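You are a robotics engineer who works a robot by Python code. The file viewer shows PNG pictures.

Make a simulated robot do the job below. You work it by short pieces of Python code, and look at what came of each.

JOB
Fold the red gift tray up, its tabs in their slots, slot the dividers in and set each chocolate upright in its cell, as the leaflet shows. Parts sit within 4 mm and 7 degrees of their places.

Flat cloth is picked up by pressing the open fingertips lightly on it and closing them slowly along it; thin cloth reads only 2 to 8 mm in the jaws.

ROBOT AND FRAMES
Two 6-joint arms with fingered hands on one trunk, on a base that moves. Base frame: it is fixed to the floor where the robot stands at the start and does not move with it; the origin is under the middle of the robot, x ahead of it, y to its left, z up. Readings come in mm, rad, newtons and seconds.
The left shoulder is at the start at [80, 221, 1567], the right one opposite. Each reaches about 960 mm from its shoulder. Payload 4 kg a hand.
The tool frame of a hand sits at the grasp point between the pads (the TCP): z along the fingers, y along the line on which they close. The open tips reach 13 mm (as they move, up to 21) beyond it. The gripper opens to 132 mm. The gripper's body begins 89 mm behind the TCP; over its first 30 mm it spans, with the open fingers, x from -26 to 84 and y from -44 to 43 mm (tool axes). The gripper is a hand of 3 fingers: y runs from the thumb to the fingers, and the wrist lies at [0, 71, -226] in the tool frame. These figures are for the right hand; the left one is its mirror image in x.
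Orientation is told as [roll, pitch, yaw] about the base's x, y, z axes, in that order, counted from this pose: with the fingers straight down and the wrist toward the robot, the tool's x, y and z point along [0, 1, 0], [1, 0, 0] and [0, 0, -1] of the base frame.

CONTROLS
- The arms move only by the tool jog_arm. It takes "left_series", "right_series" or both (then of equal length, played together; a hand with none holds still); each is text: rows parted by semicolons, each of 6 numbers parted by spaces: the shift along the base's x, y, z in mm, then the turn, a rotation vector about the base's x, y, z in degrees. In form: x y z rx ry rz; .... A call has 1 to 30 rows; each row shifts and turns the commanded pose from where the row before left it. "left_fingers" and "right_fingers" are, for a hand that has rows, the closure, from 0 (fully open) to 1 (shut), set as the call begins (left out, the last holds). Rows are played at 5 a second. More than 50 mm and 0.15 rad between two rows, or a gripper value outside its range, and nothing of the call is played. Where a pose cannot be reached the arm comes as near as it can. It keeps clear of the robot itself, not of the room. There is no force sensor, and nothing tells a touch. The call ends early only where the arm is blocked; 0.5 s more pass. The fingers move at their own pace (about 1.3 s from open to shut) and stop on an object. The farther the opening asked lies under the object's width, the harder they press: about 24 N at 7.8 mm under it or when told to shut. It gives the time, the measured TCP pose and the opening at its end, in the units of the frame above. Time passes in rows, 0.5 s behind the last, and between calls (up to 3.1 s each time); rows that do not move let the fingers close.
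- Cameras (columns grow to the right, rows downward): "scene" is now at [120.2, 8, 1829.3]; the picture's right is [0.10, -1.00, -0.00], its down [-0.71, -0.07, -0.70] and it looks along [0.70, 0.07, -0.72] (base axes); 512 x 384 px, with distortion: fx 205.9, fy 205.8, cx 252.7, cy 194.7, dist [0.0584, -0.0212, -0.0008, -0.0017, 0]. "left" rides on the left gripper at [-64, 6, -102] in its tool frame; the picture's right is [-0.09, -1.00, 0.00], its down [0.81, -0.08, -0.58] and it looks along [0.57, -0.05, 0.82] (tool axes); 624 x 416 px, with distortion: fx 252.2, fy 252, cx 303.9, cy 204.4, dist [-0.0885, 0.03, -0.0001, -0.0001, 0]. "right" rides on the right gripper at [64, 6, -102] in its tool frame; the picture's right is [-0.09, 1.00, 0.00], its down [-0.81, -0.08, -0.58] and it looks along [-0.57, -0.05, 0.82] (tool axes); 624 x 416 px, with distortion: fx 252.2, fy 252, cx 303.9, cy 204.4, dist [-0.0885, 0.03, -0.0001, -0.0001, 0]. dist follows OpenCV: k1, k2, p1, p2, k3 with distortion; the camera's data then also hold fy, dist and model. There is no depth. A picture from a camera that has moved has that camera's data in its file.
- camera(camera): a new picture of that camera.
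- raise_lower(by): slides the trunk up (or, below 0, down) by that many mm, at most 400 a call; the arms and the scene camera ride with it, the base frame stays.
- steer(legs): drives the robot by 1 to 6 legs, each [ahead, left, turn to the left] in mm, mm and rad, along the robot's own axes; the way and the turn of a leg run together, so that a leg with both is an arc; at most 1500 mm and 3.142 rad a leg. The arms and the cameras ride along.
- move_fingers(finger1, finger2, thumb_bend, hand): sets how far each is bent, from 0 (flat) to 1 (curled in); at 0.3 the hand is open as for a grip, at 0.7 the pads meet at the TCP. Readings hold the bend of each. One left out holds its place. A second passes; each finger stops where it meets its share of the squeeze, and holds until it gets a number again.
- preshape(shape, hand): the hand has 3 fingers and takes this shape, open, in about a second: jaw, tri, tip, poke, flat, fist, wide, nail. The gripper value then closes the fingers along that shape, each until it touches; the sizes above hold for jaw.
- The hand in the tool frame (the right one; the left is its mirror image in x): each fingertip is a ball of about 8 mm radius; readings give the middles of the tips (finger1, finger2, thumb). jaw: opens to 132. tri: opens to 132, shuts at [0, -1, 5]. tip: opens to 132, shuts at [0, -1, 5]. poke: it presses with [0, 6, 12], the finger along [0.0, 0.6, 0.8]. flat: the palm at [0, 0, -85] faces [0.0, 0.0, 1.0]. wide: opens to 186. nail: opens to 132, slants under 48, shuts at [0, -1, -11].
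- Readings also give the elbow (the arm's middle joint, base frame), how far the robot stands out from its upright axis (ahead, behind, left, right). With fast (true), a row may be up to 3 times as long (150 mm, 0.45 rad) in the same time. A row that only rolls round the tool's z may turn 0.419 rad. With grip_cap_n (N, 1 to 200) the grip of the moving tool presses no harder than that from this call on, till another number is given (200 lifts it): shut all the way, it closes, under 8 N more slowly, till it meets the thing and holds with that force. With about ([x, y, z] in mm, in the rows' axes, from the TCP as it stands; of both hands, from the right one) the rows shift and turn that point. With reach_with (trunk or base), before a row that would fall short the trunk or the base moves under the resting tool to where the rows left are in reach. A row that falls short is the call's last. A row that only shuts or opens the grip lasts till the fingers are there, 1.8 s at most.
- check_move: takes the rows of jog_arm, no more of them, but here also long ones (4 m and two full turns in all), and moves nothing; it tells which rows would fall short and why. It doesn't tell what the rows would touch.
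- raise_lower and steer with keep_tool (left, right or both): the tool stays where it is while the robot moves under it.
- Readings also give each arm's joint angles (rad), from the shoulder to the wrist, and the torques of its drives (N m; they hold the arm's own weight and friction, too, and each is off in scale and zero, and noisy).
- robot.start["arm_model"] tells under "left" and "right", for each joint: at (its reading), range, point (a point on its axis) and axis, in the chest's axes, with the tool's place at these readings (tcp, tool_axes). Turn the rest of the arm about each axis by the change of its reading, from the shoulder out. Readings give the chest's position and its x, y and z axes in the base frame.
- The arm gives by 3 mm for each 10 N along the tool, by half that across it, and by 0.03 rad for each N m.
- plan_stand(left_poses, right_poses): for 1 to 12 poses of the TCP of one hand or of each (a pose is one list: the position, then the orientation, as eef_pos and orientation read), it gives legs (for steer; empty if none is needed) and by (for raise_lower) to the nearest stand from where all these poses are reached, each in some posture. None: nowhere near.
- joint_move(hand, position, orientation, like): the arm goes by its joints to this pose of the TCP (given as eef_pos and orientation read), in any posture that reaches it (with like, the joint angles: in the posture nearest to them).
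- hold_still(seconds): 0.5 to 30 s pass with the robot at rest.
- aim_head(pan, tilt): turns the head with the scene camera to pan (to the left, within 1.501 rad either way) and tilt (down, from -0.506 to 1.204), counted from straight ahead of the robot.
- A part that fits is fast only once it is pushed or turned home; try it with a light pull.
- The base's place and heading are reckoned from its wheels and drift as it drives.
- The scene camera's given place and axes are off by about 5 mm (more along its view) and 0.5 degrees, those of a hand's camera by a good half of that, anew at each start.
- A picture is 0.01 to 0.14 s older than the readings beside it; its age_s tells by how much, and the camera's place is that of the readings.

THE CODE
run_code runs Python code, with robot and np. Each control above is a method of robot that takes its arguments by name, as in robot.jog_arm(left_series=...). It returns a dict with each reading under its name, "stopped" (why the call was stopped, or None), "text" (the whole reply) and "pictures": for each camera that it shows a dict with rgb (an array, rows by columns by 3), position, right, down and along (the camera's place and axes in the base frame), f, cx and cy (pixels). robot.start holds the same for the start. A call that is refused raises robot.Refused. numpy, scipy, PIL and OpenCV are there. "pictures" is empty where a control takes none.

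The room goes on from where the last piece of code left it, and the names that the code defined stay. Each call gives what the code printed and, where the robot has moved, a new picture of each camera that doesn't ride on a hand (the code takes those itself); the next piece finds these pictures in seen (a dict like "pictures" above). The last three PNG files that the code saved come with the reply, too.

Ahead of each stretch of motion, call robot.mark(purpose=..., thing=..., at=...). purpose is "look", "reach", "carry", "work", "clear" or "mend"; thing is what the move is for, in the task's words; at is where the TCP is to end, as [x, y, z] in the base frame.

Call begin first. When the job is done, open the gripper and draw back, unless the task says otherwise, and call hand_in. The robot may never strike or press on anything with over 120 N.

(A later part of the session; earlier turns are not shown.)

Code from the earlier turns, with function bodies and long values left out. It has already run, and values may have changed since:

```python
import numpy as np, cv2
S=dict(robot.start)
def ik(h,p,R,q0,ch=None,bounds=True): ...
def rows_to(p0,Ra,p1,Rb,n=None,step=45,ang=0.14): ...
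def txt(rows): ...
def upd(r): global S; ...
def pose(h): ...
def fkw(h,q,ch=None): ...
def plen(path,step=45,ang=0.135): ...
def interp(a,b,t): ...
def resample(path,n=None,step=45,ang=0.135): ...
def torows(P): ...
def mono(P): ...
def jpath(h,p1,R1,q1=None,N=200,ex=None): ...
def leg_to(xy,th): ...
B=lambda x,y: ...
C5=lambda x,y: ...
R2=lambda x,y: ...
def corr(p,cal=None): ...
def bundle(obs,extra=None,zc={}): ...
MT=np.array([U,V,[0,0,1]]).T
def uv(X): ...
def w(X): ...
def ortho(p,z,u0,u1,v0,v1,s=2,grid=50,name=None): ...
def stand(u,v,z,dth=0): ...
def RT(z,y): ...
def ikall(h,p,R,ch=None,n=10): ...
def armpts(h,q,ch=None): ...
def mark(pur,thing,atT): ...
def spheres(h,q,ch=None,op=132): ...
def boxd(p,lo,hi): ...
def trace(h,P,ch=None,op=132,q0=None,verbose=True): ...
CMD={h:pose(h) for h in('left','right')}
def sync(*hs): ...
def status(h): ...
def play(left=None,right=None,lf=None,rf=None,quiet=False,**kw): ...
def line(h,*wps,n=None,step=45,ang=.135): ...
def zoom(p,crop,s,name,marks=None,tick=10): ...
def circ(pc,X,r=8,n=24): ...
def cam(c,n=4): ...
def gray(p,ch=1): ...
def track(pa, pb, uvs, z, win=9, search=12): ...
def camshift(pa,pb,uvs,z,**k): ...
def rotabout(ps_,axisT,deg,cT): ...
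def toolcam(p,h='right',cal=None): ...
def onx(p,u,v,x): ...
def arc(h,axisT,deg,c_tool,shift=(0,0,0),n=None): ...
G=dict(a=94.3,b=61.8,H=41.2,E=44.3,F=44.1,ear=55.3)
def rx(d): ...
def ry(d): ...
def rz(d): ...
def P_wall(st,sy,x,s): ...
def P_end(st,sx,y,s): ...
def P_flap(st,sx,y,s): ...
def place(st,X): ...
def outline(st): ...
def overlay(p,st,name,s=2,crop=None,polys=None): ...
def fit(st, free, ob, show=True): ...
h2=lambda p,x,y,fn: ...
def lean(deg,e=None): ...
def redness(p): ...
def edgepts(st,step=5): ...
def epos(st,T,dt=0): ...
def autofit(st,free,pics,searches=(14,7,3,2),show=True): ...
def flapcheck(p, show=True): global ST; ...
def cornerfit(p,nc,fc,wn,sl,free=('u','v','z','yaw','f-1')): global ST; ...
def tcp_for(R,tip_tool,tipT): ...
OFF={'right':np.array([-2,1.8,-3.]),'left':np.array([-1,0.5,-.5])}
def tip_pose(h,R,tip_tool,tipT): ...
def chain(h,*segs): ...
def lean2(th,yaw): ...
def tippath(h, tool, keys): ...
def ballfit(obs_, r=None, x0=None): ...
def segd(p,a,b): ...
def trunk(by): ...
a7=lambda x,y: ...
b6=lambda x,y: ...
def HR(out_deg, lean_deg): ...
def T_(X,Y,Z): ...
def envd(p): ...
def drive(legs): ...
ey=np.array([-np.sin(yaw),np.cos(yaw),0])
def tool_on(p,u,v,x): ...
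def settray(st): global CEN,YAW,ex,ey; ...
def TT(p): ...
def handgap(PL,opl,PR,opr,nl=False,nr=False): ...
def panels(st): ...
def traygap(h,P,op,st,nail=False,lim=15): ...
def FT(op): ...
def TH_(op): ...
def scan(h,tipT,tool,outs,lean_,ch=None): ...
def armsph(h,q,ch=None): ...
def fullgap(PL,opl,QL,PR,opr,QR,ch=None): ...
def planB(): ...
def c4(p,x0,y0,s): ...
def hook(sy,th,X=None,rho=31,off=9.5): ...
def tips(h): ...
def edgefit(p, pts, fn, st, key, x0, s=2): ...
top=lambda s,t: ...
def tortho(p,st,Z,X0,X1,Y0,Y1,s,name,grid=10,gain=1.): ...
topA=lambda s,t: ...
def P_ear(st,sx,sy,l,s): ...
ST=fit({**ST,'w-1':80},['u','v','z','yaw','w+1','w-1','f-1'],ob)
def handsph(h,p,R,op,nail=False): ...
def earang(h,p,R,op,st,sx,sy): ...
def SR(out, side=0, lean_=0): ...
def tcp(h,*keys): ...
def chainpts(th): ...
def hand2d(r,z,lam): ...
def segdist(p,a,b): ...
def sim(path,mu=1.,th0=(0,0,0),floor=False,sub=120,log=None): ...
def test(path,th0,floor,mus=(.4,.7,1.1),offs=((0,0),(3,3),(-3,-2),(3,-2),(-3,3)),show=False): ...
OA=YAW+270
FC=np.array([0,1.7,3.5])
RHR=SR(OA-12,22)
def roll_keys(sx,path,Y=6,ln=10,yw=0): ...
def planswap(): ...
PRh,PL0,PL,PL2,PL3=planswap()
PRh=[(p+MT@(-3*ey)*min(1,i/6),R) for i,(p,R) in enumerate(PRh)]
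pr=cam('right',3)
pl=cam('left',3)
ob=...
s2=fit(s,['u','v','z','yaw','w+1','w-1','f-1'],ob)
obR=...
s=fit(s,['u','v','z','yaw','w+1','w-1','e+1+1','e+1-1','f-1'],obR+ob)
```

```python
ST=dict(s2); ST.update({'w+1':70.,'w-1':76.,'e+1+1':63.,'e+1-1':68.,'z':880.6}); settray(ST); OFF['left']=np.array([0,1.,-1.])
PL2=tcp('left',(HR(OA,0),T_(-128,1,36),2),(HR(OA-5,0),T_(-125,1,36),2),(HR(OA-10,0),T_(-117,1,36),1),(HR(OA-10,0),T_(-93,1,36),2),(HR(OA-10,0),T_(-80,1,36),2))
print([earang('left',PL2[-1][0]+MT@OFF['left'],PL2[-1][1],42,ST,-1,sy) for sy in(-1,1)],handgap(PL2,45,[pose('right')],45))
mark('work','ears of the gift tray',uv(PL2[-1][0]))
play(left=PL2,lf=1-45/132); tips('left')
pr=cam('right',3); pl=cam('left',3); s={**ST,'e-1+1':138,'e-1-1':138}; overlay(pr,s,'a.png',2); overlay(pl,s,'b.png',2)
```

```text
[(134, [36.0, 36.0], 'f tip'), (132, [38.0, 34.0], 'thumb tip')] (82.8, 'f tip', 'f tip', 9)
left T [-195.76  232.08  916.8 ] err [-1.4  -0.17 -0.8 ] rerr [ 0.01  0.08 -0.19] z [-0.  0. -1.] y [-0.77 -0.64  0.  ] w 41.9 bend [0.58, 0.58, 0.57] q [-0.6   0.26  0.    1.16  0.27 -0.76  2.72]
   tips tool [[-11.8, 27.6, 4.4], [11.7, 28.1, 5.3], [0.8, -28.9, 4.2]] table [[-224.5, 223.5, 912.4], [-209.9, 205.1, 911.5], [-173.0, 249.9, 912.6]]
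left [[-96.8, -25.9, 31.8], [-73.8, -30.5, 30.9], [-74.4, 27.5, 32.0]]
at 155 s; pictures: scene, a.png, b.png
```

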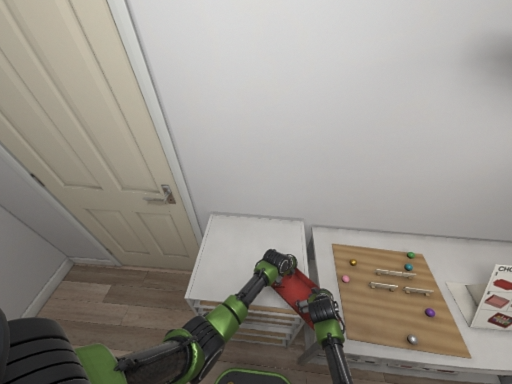

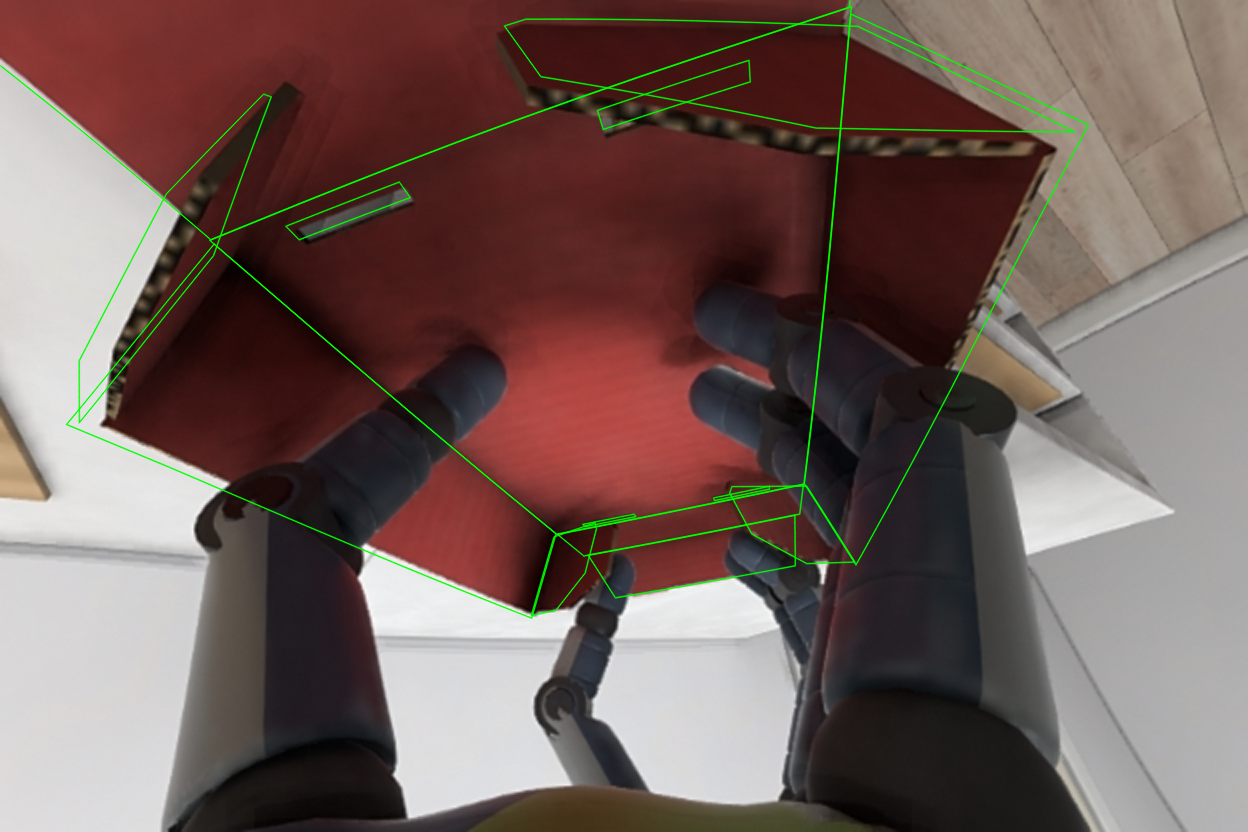

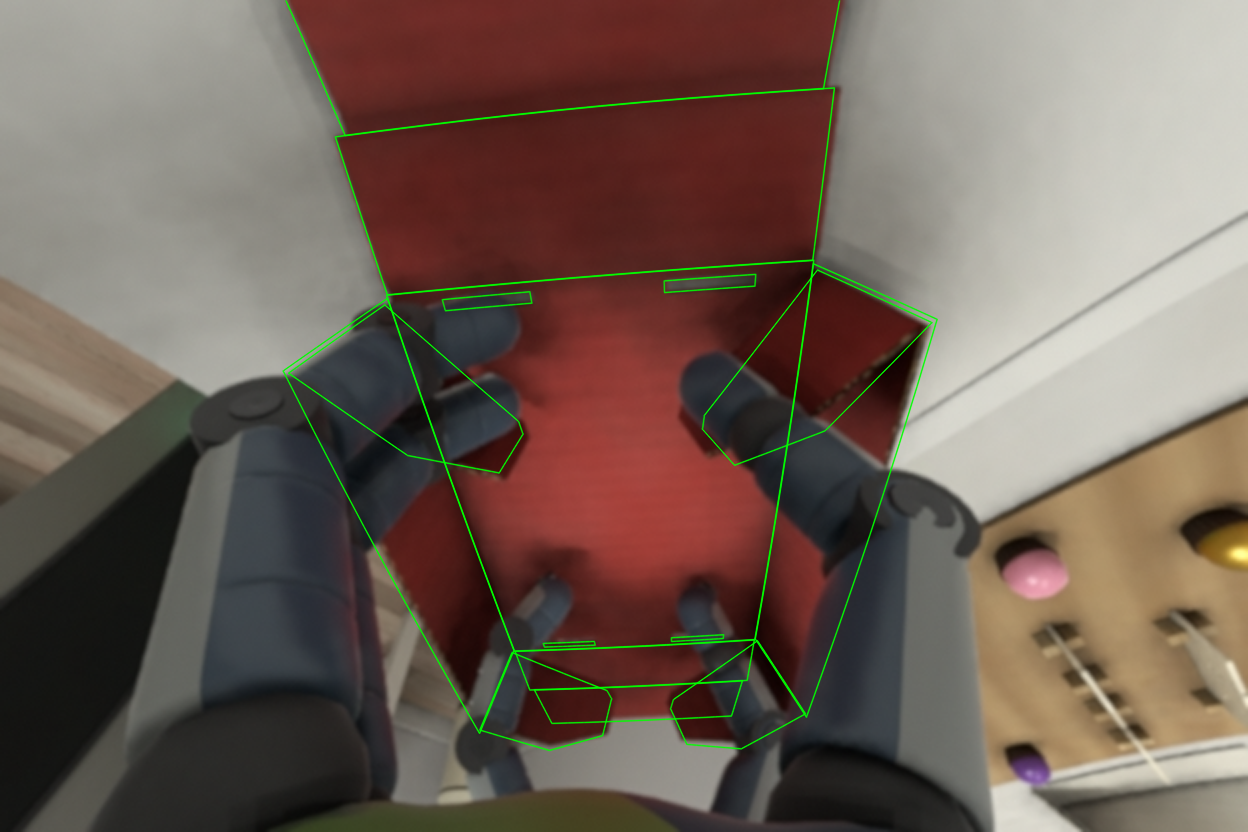

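```python
def prof(h,R,sx,op=0):
    # how far the hand stands out toward the end wall, by height above the finger tips
    a,r,n=handsph(h,w(T_(0,0,0))-R@FC,R,op); t=TT(a); return [round(float(max((sx*t[k,0]+np.sqrt(r[k]**2-(t[k,2]-z)**2)) for k in range(54) if abs(t[k,2]-z)<r[k])),1) for z in(0,6,12,18,24,30)]
q0=np.array(S['left_joint angles'])
for yw,ln,l in ((0,0,-8),(0,10,-8),(0,20,-8),(-8,0,-14),(-8,10,-14),(-15,0,-20),(0,0,-4),(5,20,-4),(0,-10,-8),(-5,10,-10)):
    R=SR(OA+yw,-l,ln); q,e=ik('left',w(T_(-72,6,15))-R@FC,R,q0,bounds=False); print(yw,ln,l,q[[4,5,6]].round(2),prof('left',R,-1))
```

```text
0 0 -8 [-0.17 -0.65  3.19] [19.7, 19.7, 19.6, 18.9, 18.5, 18.1]
0 10 -8 [-0.18 -0.47  3.19] [19.7, 19.9, 20.0, 19.5, 18.8, 18.5]
0 20 -8 [-0.21 -0.25  3.22] [19.7, 20.4, 20.3, 19.7, 19.8, 20.0]
-8 0 -14 [-0.19 -0.65  3.05] [19.0, 19.7, 20.0, 20.0, 19.4, 18.7]
-8 10 -14 [-0.12 -0.48  2.98] [19.1, 20.2, 21.2, 21.0, 20.7, 20.2]
-15 0 -20 [-0.23 -0.67  2.95] [17.9, 19.2, 19.7, 20.1, 19.4, 18.7]
0 0 -4 [-0.04 -0.65  3.11] [19.9, 20.2, 20.4, 20.4, 20.4, 20.3]
5 20 -4 [-0.36 -0.27  3.46] [19.9, 19.3, 18.7, 17.9, 17.8, 17.5]
0 -10 -8 [-0.17 -0.78  3.19] [19.7, 19.7, 19.4, 19.2, 18.6, 18.1]
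-5 10 -10 [-0.07 -0.48  3.01] [19.5, 20.4, 21.2, 21.0, 20.6, 20.6]
at 155 s; pictures: none, as the robot has not moved
```

```python
path=[(205,10,12),(192,14,12),(180,22,14),(167,36,15),(151,49,14),(133,58,10),(114,60,5),(96,60,0),(80,56,-5),(65,46,-10),(58,33,-14),(62,22,-17),(73,16,-17)]
test(path,(0,0,23),True,mus=(.7,1.),offs=((0,0),(2,2),(-2,-2)))
K=roll_keys(-1,path,Y=0,ln=0,yw=-14)
PA=tippath('left',FC,[(HR(OA-10,0),T_(-100,0,42),1),(HR(OA-12,0),T_(-122,0,62),1),(SR(OA-14,-8),T_(-180,0,54),2),(SR(OA-14,-12),T_(-204,0,34),1),(SR(OA-14,-12),T_(-207,0,16),1)]+K[:6])
c0=dict(CMD); CMD['left']=PA[-1]; PB=tippath('left',FC,K[6:]); CMD.update(c0)
Q=trace('left',PA+PB[1:],op=0); print(Q[:,6].round(2),fullgap(PA+PB[1:],0,Q,[pose('right')],45,np.array([S['right_joint angles']])))
print([traygap('left',[p],0,{**ST,'e-1+1':66,'e-1-1':66},lim=8) for p in PA[2:9]]); print(prof('left',K[1][0],1))
```

```text
0.7 (0, 0) end [89.0, 94.0, 89.0] [94.0, 2.0] min tip z over ears 57.0 l [40, 40, 31, 30, 32, 34, 40, 34, 37, 32, 27, 22] n [-3, 0, 12, 25, 36, 47, 53, 53, 63, 80, 86, 89]
0.7 (2, 2) end [90.0, 100.0, 89.0] [98.0, 2.0] min tip z over ears 59.0 l [40, 40, 35, 34, 35, 35, 40, 34, 36, 30, 24, 19] n [-3, 0, 9, 23, 35, 46, 54, 53, 63, 79, 86, 90]
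0.7 (-2, -2) end [89.0, 88.0, 90.0] [90.0, 3.0] min tip z over ears 54.0 l [40, 40, 27, 27, 31, 35, 31, 36, 37, 33, 30, 25] n [-3, 1, 13, 26, 36, 45, 44, 51, 66, 81, 86, 89]
1.0 (0, 0) end [89.0, 98.0, 85.0] [94.0, 2.0] min tip z over ears 61.0 l [40, 40, 31, 28, 27, 26, 32, 38, 19, 22, 23, 22] n [-3, 0, 11, 28, 43, 57, 67, 76, 85, 91, 91, 89]
1.0 (2, 2) end [90.0, 100.0, 89.0] [98.0, 2.0] min tip z over ears 62.0 l [40, 40, 37, 34, 32, 30, 34, 38, 17, 19, 21, 19] n [-3, -2, 7, 23, 38, 53, 64, 74, 85, 91, 90, 90]
1.0 (-2, -2) end [89.0, 90.0, 88.0] [90.0, 2.0] min tip z over ears 63.0 l [40, 40, 28, 25, 26, 27, 35, 40, 27, 29, 29, 25] n [-4, 0, 13, 29, 43, 56, 64, 72, 77, 86, 87, 89]
left ikerr 0.0 maxdq 0.22 q6 -0.96 -0.68 q7 2.05 2.95 {'leaflet': (696, 'hand', 18), 'table': (181, 'finger', 18), 'cab': (1, 'finger', 7), 'wall': (189, 'cam', 6), 'div': (355, 'finger', 18)}
[2.72 2.68 2.59 2.45 2.31 2.16 2.08 2.05 2.11 2.15 2.22 2.31 2.41 2.51 2.61 2.71 2.81 2.9  2.95 2.91] (22.3, 'fore', 'wrist', 18)
[{}, {}, {}, {}, {}, {'f-1': (7.3, 'f tip', 0), 'cab': (2.2, 'f tip', 0)}, {'f-1': (-6.0, 'f tip', 0), 'cab': (6.2, 'f tip', 0)}]
[18.9, 18.5, 15.8, 13.3, 11.3, 11.3]
at 155 s; pictures: none, as the robot has not moved
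```

```python
mark('work','end wall of the gift tray',uv(PA[-1][0]))
play(left=PA,lf=1); tips('left')
pr=cam('right',3); pl=cam('left',3); ST.update({'e-1+1':68,'e-1-1':68}); s={**ST,'n-1':40,'f-1':80}; overlay(pr,s,'a.png',5,(240,220,460,360)); overlay(pl,s,'b.png',2)
```

```text
left T [-237.18  269.96  943.4 ] err [-2.51  2.99  0.28] rerr [ 0.05 -0.03 -0.  ] z [ 0.13 -0.11 -0.98] y [-0.81 -0.59 -0.04] w 0.0 bend [0.73, 0.72, 0.73] q [-0.39  0.31  0.    1.15  0.61 -0.95  2.41]
   tips tool [[-11.8, 1.9, 4.6], [11.3, 4.2, 2.9], [0.1, 0.5, 0.8]] table [[-244.9, 277.8, 936.8], [-233.7, 258.1, 942.3], [-237.4, 269.5, 942.6]]
left [[-147.3, 2.6, 56.2], [-126.1, -5.3, 61.7], [-136.3, 1.0, 62.0]]
Traceback (most recent call last):
  File "code120", line 3, in <module>
    pr=cam('right',3); pl=cam('left',3); ST.update({'e-1+1':68,'e-1-1':68}); s={**ST,'n-1':40,'f-1':80}; overlay(pr,s,'a.png',5,(240,220,460,360)); overlay(pl,s,'b.png',2)
                                                                                                         ~~~~~~~^^^^^^^^^^^^^^^^^^^^^^^^^^^^^^^^^^
  File "code34", line 33, in overlay
    ok=(Xc[:,2]>10)&(np.hypot(Xc[:,0],Xc[:,1])<2*Xc[:,2]); q=((proj(pc,X)-[x0,y0]+.5)*s)
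                                                               ~~~~^^^^^^
  File "code2", line 13, in proj
    uv,_=cv2.projectPoints(Xc,np.zeros(3),np.zeros(3),K(p),np.array(p['dist'],float)); return uv[:,0]
                                                      ~^^^
TypeError: 'list' object is not callable
at 158 s; pictures: scene
```

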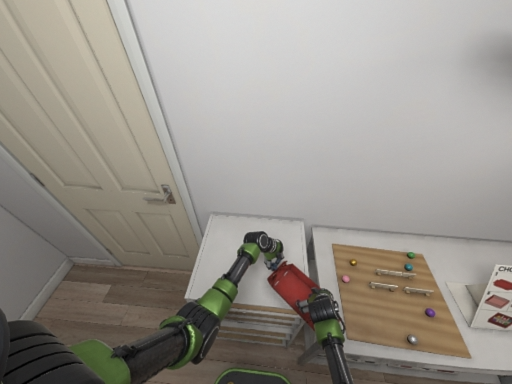

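```python
KEYS=K
def K(p): return np.array([[p['f'],0,p['cx']],[0,p['fy'],p['cy']],[0,0,1.]])
overlay(pr,s,'a.png',5,(240,220,460,360)); overlay(pl,s,'b.png',2)
```

```text
at 158 s; pictures: a.png, b.png
```

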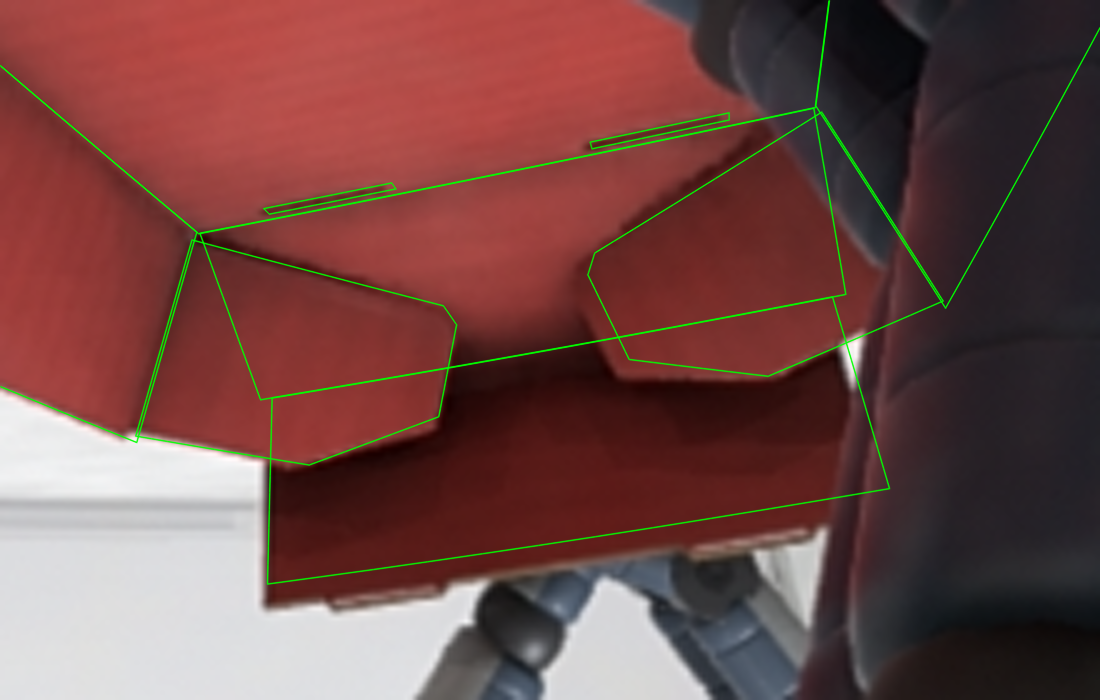

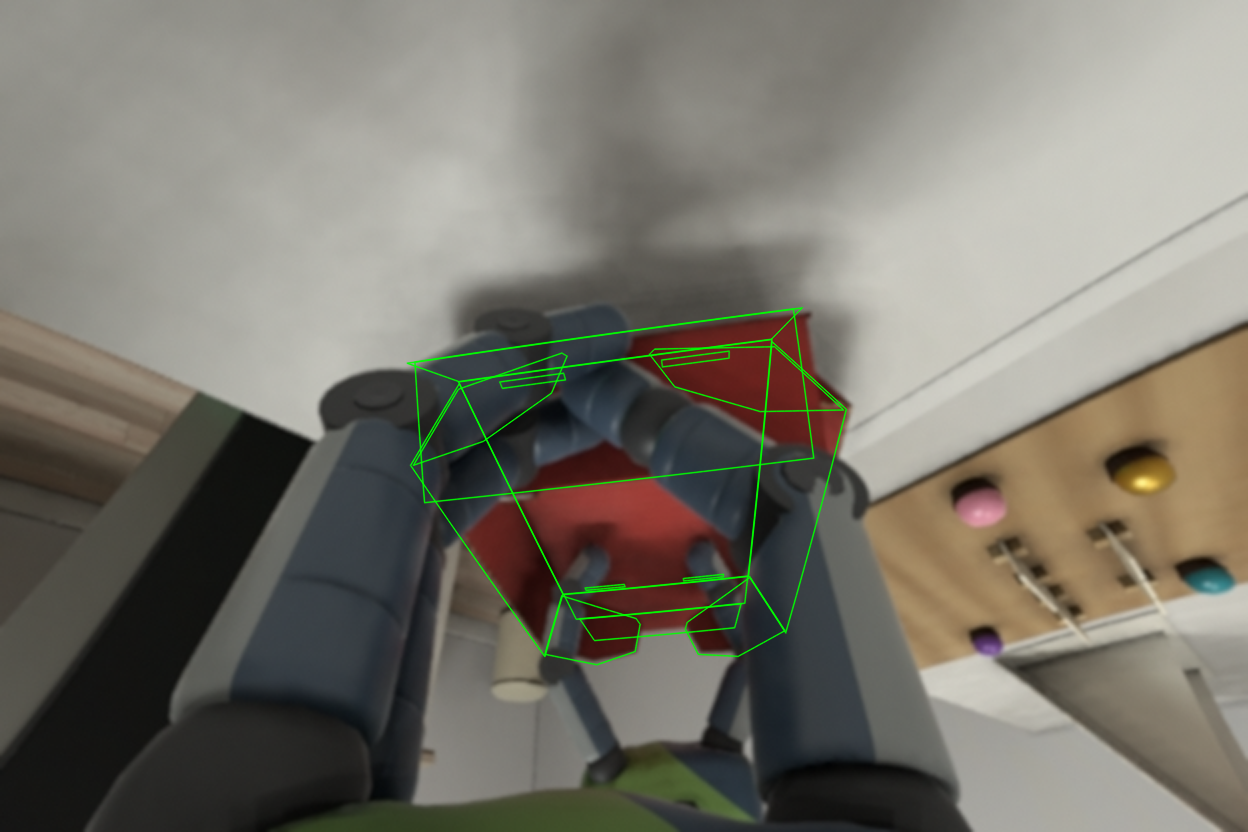

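```python
Zr=c4(pr,240,220,5)
s=fit(s,['n-1','f-1'],[Zr(265,607,lambda s:P_flap(s,-1,55.2,G['F'])),Zr(443,588,lambda s:P_flap(s,-1,21,G['F'])),h2(pl,809,313,lambda s:P_end(s,-1,60.9,G['E'])),h2(pl,532,494,lambda s:P_flap(s,-1,-21,G['F']))])
path2=[(114,61,5),(95,61,0),(79,56,-5),(64,46,-10),(57,33,-14),(61,23,-17)]
PB=tippath('left',FC,roll_keys(-1,path2,Y=0,ln=0,yw=-14))
mark('work','inner flap of the gift tray',uv(PB[-1][0]))
play(left=PB); tips('left')
pr=cam('right',3); pl=cam('left',3); s={**ST,'n-1':90,'f-1':155,'e-1+1':90,'e-1-1':90,'w+1':84,'w-1':84}; overlay(pr,s,'a.png',5,(240,220,460,360)); zoom(pl,(0,0,624,416),2,'b.png',tick=50); zoom(pr,(0,0,624,416),2,'c.png',tick=50)
```

```text
{'n-1': 43.1, 'f-1': 70.4} res [1.7 2.7 3.4 1.1]
STOPPED stopped in row 6 (left hand): the arm was blocked; the commanded pose is now the measured one
left T [-169.36  225.88  937.7 ] err [ 8.95  6.28 29.87] rerr [ 0.74 -0.86 -0.74] z [-0.21  0.2  -0.96] y [-0.81 -0.58  0.05] w 0.0 bend [0.73, 0.73, 0.74] q [-0.77  0.26  0.    1.21 -0.15 -0.78  2.92]
   tips tool [[-11.9, -0.6, 3.2], [11.6, 3.2, 2.1], [-0.2, 2.2, 0.7]] table [[-176.1, 236.2, 938.0], [-166.0, 215.3, 932.5], [-171.4, 224.9, 937.2]]
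left [[-67.9, 15.1, 57.4], [-46.8, 5.5, 51.9], [-57.1, 9.4, 56.6]]
at 160 s; pictures: scene, a.png, b.png, c.png
```

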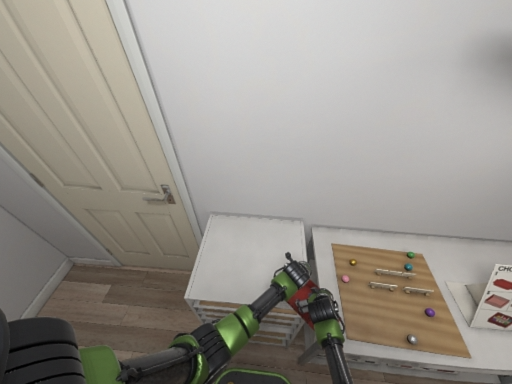

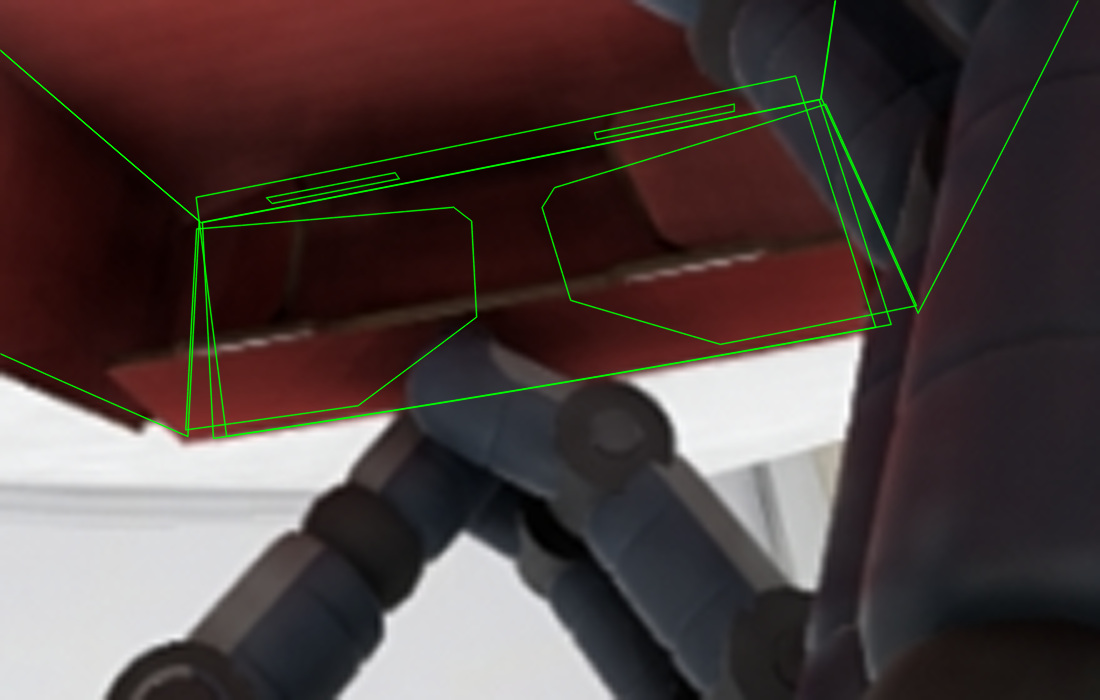

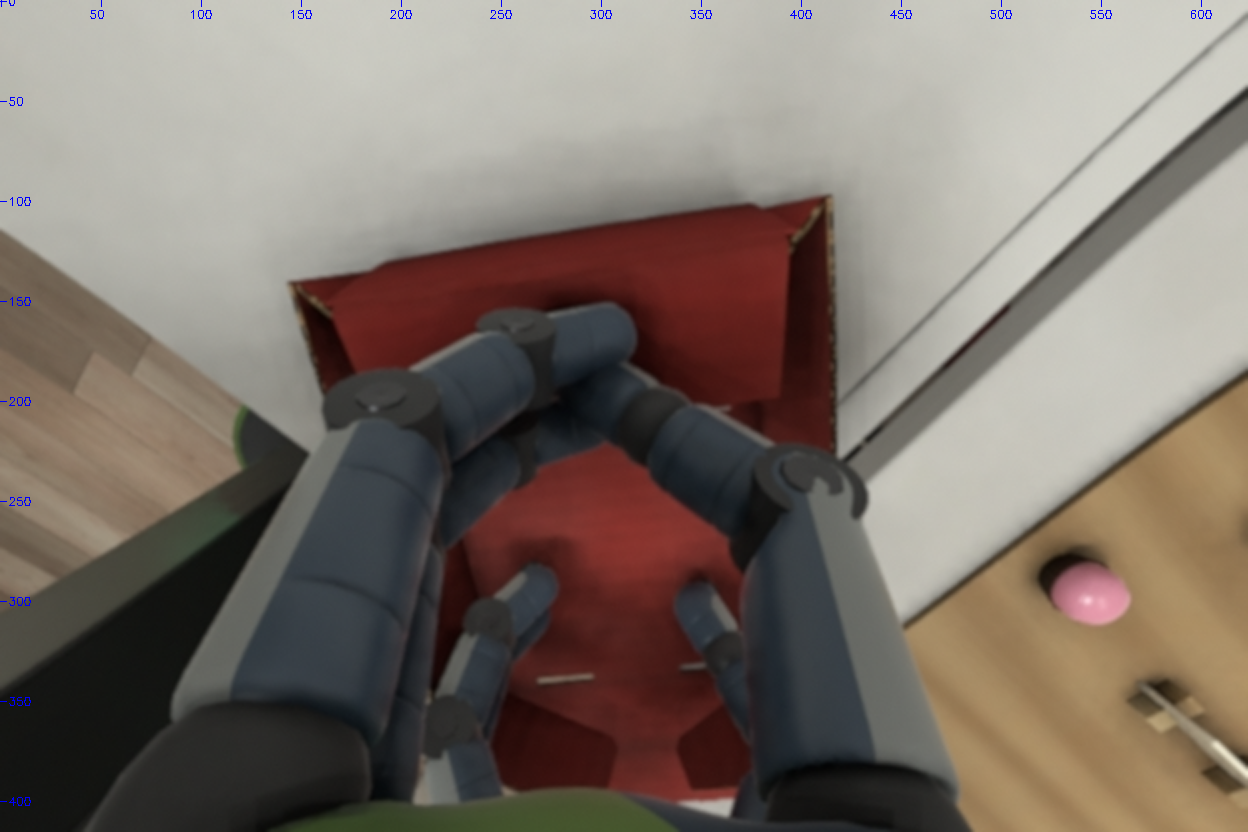

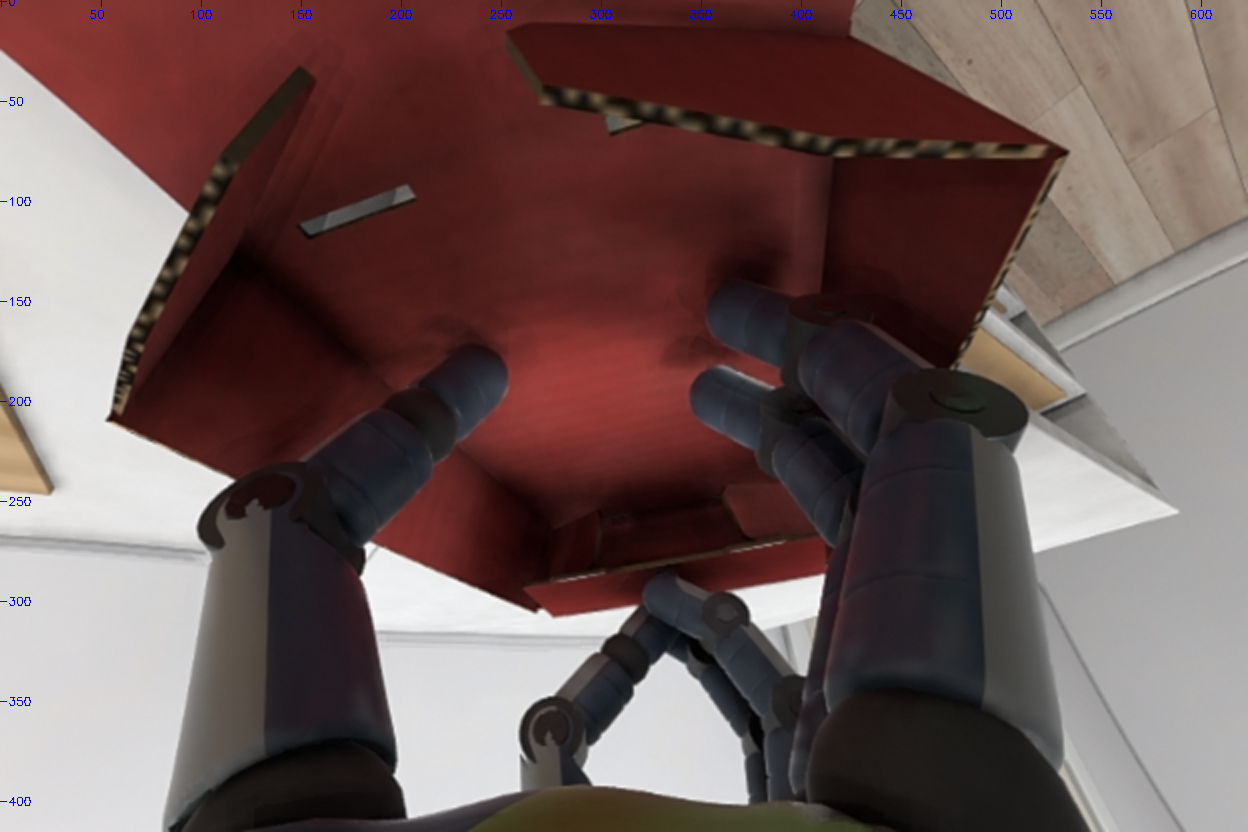

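```python
print(S['text'][:400]); sync('left'); CMD['left']=(CMD['left'][0]-MT@OFF['left'],CMD['left'][1])
def P_fl2(st,sx,y,s):
    # flap with the rim strip at its own angle g
    n=np.radians(st['n%+d'%sx]); f=np.radians(st['f%+d'%sx]); g=np.radians(st.get('g%+d'%sx,st['f%+d'%sx]/2))
    return P_end(st,sx,y,G['E'])+4.4*np.array([sx*np.cos(n+g),0,np.sin(n+g)])+s*np.array([sx*np.cos(n+f),0,np.sin(n+f)])
Zr=c4(pr,240,220,5)
ob=[Zr(108,370,lambda s:P_fl2(s,-1,55.2,39.8)),Zr(192,355,lambda s:P_fl2(s,-1,42,41.5)),Zr(310,333,lambda s:P_fl2(s,-1,22,41.5)),Zr(628,279,lambda s:P_fl2(s,-1,-22,41.5)),Zr(763,257,lambda s:P_fl2(s,-1,-42,41.5)),Zr(185,442,lambda s:P_fl2(s,-1,58,0)),
h2(pr,302,232,lambda s:[91.7,45.1,0]),h2(pr,412,191,lambda s:[91.7,19.2,0]),h2(pr,1064,153,lambda s:P_wall(s,-1,94,G['H'])),
h2(pl,778,398,lambda s:P_fl2(s,-1,55.2,39.8)),h2(pl,292,284,lambda s:P_wall(s,-1,-94,G['H'])),h2(pl,830,197,lambda s:P_wall(s,1,-94,G['H'])),h2(pl,537,682,lambda s:[91.7,-45.1,0]),h2(pl,593,677,lambda s:[91.7,-19.2,0]),h2(pl,756,205,lambda s:[-96.2,60.9,0]),h2(pl,385,263,lambda s:[-96.2,-60.9,0])]
s=fit({**ST,'n-1':100,'f-1':80},['u','v','z','yaw','w+1','w-1','n-1','f-1'],ob)
print(P_fl2(s,-1,0,0),P_fl2(s,-1,0,39.8)); overlay(pl,{**s,'e-1+1':135,'e-1-1':135},'a.png',4,(130,80,440,280)); print(S['left_joint torques'])
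```

```text
clock: 160.0
left_eef_pos: [528.9, 276.1, 937.7]
left_orientation: [-0.29, -0.051, -3.022]
left_grip_width: 0.0
left_shape: jaw
left_bend: [0.73, 0.73, 0.74]
left_fingertips: [[-11.9, -0.6, 3.2], [11.6, 3.2, 2.1], [-0.2, 2.2, 0.7]]
left_joint angles: [-0.773, 0.258, 0.0, 1.213, -0.152, -0.784, 2.918]
left_joint torques: [0.23, 14.28, -0.73, 3.03, 0.08, 0.48, 0.09]
left_elbow: [157.4, 105.3, 1230.7
{'u': -133.0, 'v': 183.3, 'z': 881.6, 'yaw': -40.6, 'w+1': 77.2, 'w-1': 80.0, 'n-1': 103.8, 'f-1': 81.3} res [0.4 0.9 1.6 0.9 1.5 0.5 3.7 2.6 1.4 0.1 2.9 2.4 1.  1.2 3.5 1.5]
[-82.6    0.    43.45] [-42.95   0.    39.97]
[0.23, 14.28, -0.73, 3.03, 0.08, 0.48, 0.09]
at 160 s; pictures: a.png
```

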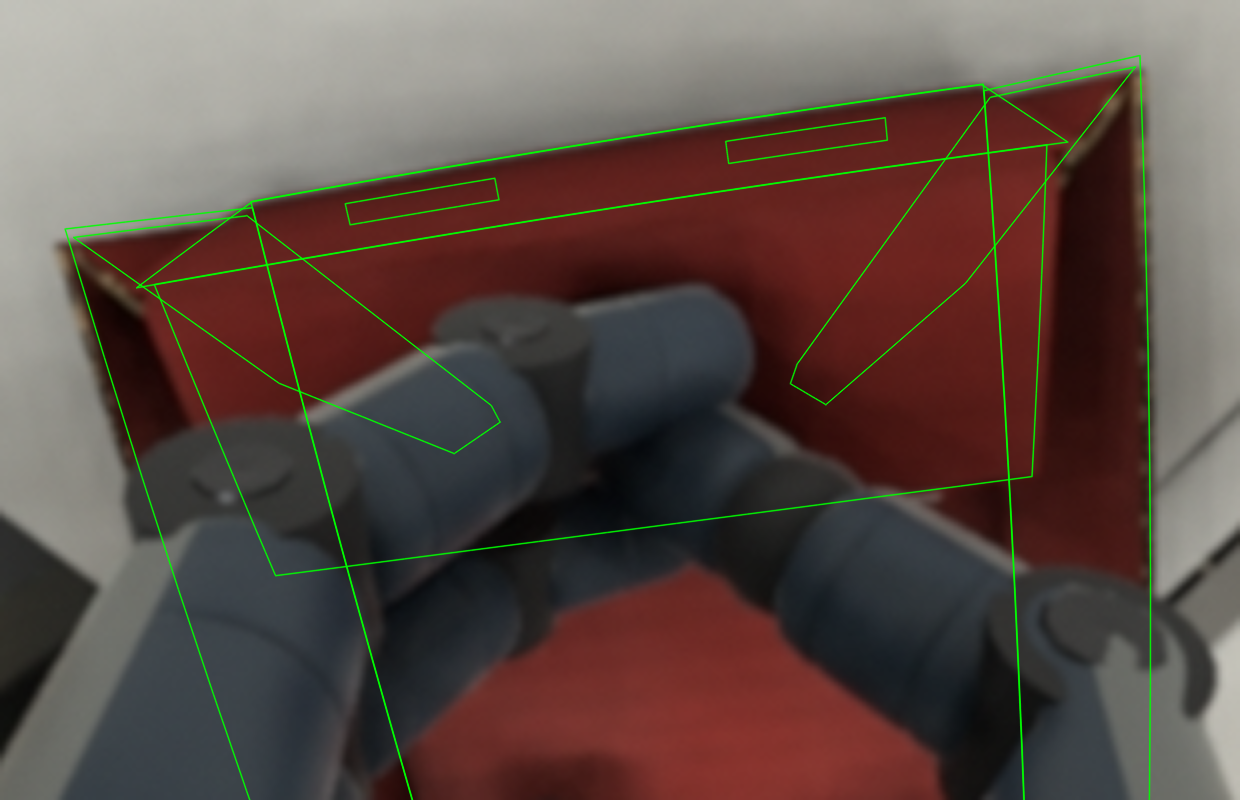

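```python
ST={**ST,**{k:s[k] for k in('u','v','yaw','w+1','w-1','n-1','f-1')},'e-1+1':135,'e-1-1':135}; settray(ST); OA=YAW+270
RF=SR(OA,20)
P=tcp('right',(RHR,T_(44,-2,36),1),(SR(OA-6,21),T_(41,-1,56),1),(RF,T_(38,0,68),1))
print(handgap([pose('left')],0,P,132),traygap('right',P[2:],45,ST))
mark('mend','long walls of the gift tray',uv(P[-1][0]))
play(right=P)
r=upd(robot.move_fingers(finger1=.61,finger2=.17,thumb_bend=.17,hand='right')); status('right'); tips('right')
pr=cam('right',3); pl=cam('left',3); overlay(pr,ST,'a.png',2); overlay(pl,ST,'b.png',2)
```

```text
(21.3, 'wrist', 'wrist', 3) {}
right T [-104.1   161.65  951.1 ] err [-6.99  2.49  1.  ] rerr [ 0.73 -0.03 -0.22] z [-0.26  0.24 -0.94] y [-0.65 -0.76 -0.01] w 44.3 bend [0.57, 0.56, 0.56] q [-0.1  -0.34  0.    1.86 -0.41 -0.84 -2.02]
   tips tool [[11.9, 30.0, 5.3], [-12.0, 29.9, 5.3], [-0.5, -31.0, 4.2]] table [[-116.6, 132.9, 941.7], [-133.5, 147.6, 950.0], [-85.3, 186.4, 947.6]]
right T [-104.42  161.82  950.9 ] err [-7.31  2.65  0.8 ] rerr [ 0.73 -0.03 -0.22] z [-0.26  0.24 -0.94] y [-0.65 -0.76 -0.01] w 93.7 bend [0.61, 0.27, 0.23] q [-0.1  -0.34  0.    1.86 -0.41 -0.84 -2.02]
   tips tool [[11.9, 23.3, 5.4], [-12.1, 77.0, 1.6], [-0.2, -84.3, -1.0]] table [[-112.6, 138.2, 941.4], [-163.7, 111.3, 952.9], [-49.2, 225.5, 952.7]]
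right [[44.8, -21.0, 60.8], [23.5, -74.7, 72.3], [36.1, 86.6, 72.1]]
at 164 s; pictures: scene, a.png, b.png
```

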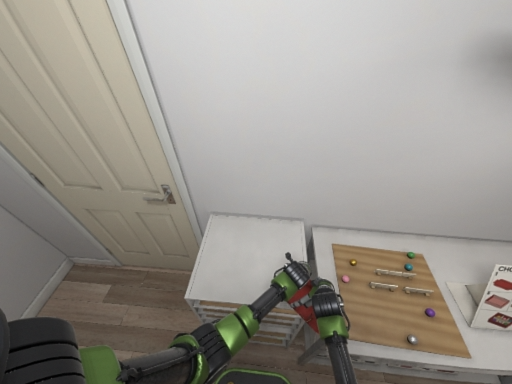

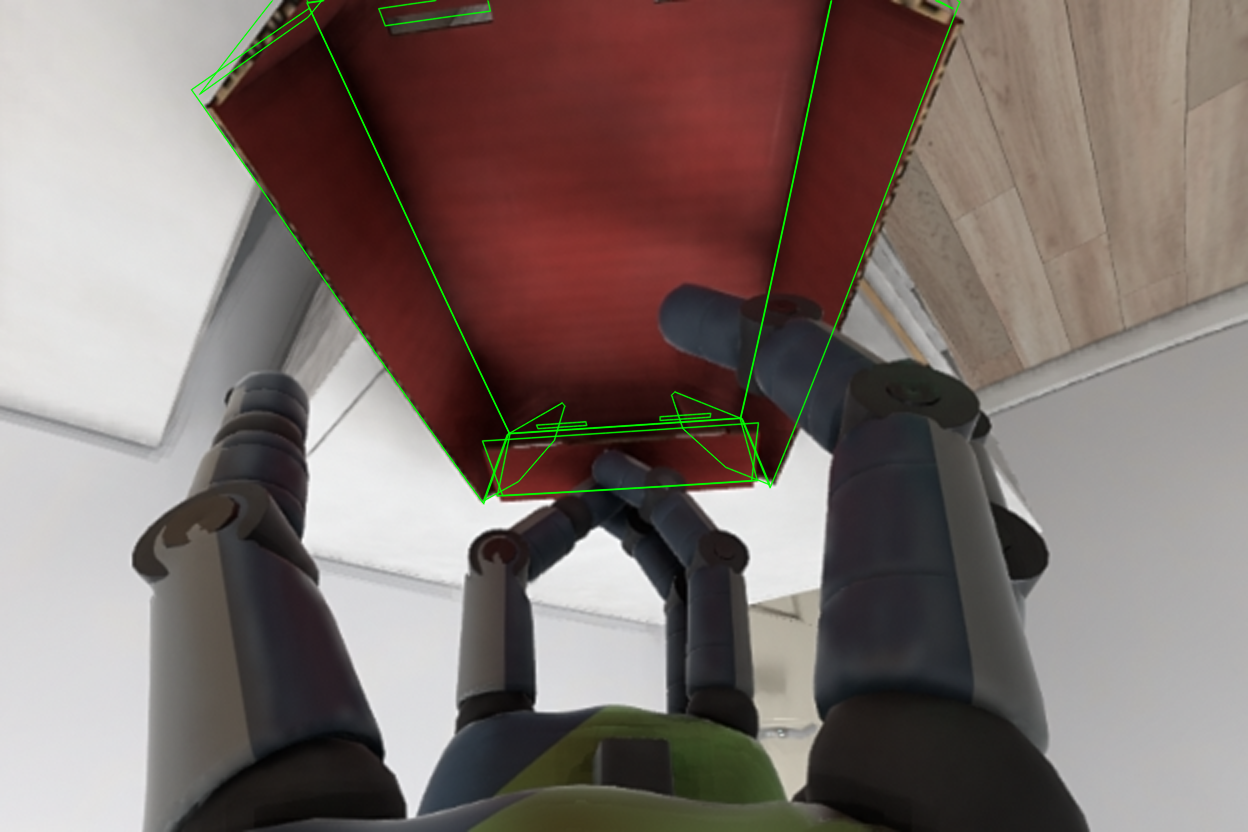

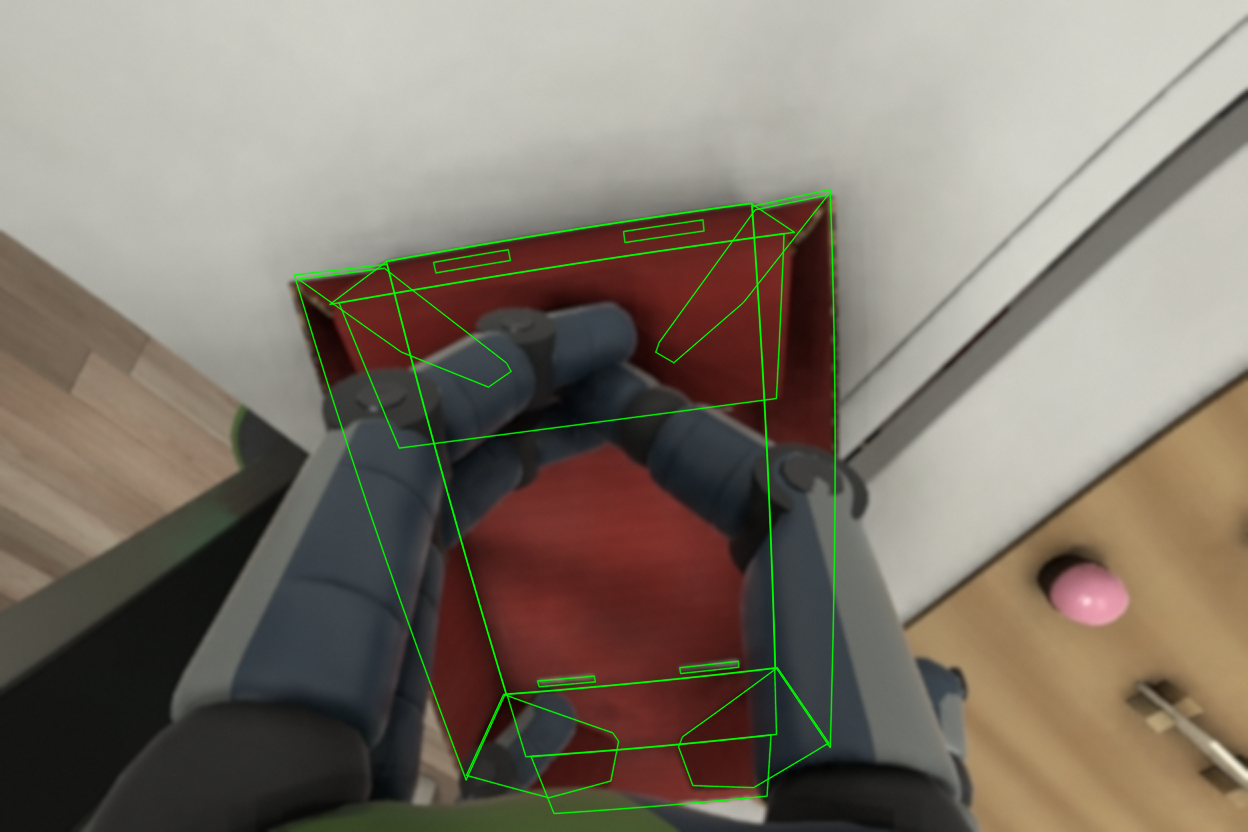

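```python
pr=cam('right',3); status('right'); tips('right'); print(S['clock']); zoom(pr,(0,0,624,416),2,'a.png',tick=50)
```

```text
right T [-104.42  161.82  950.9 ] err [-7.31  2.65  0.8 ] rerr [ 0.73 -0.03 -0.22] z [-0.26  0.24 -0.94] y [-0.65 -0.76 -0.01] w 93.7 bend [0.61, 0.27, 0.23] q [-0.1  -0.34  0.    1.86 -0.41 -0.84 -2.02]
   tips tool [[11.9, 23.3, 5.4], [-12.1, 77.0, 1.6], [-0.2, -84.3, -1.0]] table [[-112.6, 138.2, 941.4], [-163.7, 111.3, 952.9], [-49.2, 225.5, 952.7]]
right [[44.8, -21.0, 60.8], [23.5, -74.7, 72.3], [36.1, 86.6, 72.1]]
163.7
at 164 s; pictures: a.png
```

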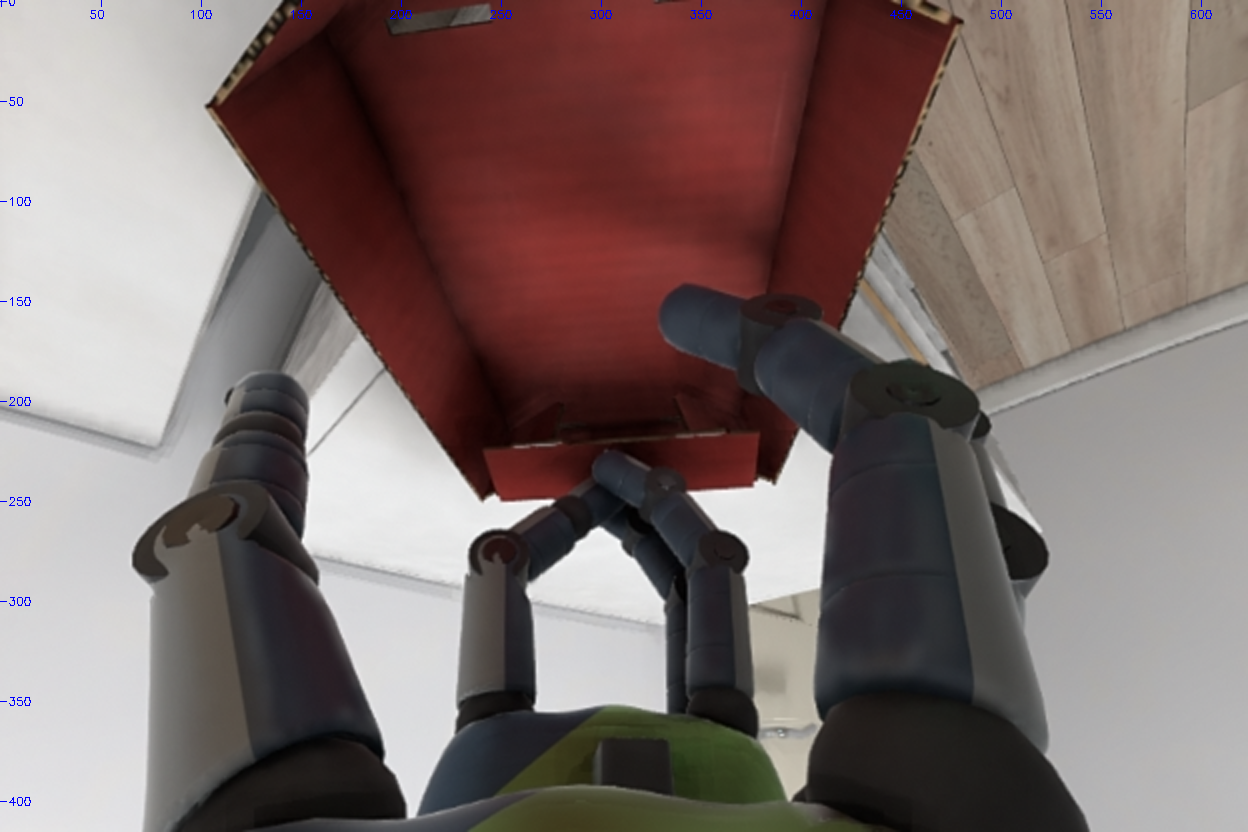

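```python
OFF['right']=np.array([-7.3,2.6,.5]); F1=np.array([11.9,23.3,5.4]); OFF['left']=np.array([-.5,1.,-.5])
PL=tippath('left',FC,[(SR(OA-14,11),T_(-61,6,56),1),(SR(OA-14,5),T_(-64,3,57.5),1),(SR(OA-14,0),T_(-66,1,58.5),1)])
PR=tippath('right',F1,[(RF,T_(45,-26,60),2),(RF,T_(45,-26,44),1),(RF,T_(45,-26,26),1),(RF,T_(45,-25,14),1),(RF,T_(45,-25,7),2)])
print(np.array(torows(PL)).round(1))
mark('mend','long walls of the gift tray',uv(PR[-1][0]))
play(left=PL,right=PR); tips('left'); tips('right')
pr=cam('right',3); pl=cam('left',3); s={**ST,'n-1':88,'f-1':85,'w+1':88,'w-1':88,'e-1+1':90,'e-1-1':90}; overlay(pr,s,'a.png',2); overlay(pl,s,'b.png',2)
```

```text
[[-2.2  3.7  1.8 -5.9 -1.   0.2]
 [-4.   2.1  1.6 -5.6 -2.1 -0. ]
 [-2.7  1.5  1.  -4.7 -1.7 -0. ]]
left T [-181.83  231.67  938.9 ] err [-1.23  4.74 -4.2 ] rerr [0.45 0.46 0.31] z [-0.01  0.01 -1.  ] y [-0.81 -0.58  0.  ] w 0.0 bend [0.74, 0.73, 0.73] q [-0.62  0.26  0.    1.23  0.28 -0.84  2.68]
   tips tool [[-12.7, -0.9, 2.2], [11.5, 3.3, 3.3], [-0.1, 0.9, -0.5]] table [[-188.5, 242.5, 936.8], [-177.8, 220.4, 935.5], [-182.6, 231.2, 939.4]]
right T [-106.59  161.19  902.4 ] err [-6.9   5.    6.16] rerr [ 1.1  -0.12 -0.33] z [-0.26  0.24 -0.94] y [-0.65 -0.76 -0.02] w 97.5 bend [0.61, 0.16, 0.0] q [-0.11 -0.31  0.    1.7  -0.49 -0.71 -1.91]
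   tips tool [[11.9, 23.3, 5.4], [-11.7, 88.0, -2.5], [-0.4, -89.3, -1.7]] table [[-114.8, 137.6, 892.8], [-171.9, 101.2, 907.5], [-48.0, 228.5, 905.6]]
left [[-80.7, 8.9, 56.2], [-58.2, -0.9, 54.9], [-68.9, 4.2, 58.8]]
right [[43.5, -22.8, 12.2], [23.8, -87.6, 26.9], [35.2, 89.6, 25.0]]
at 166 s; pictures: scene, a.png, b.png
```

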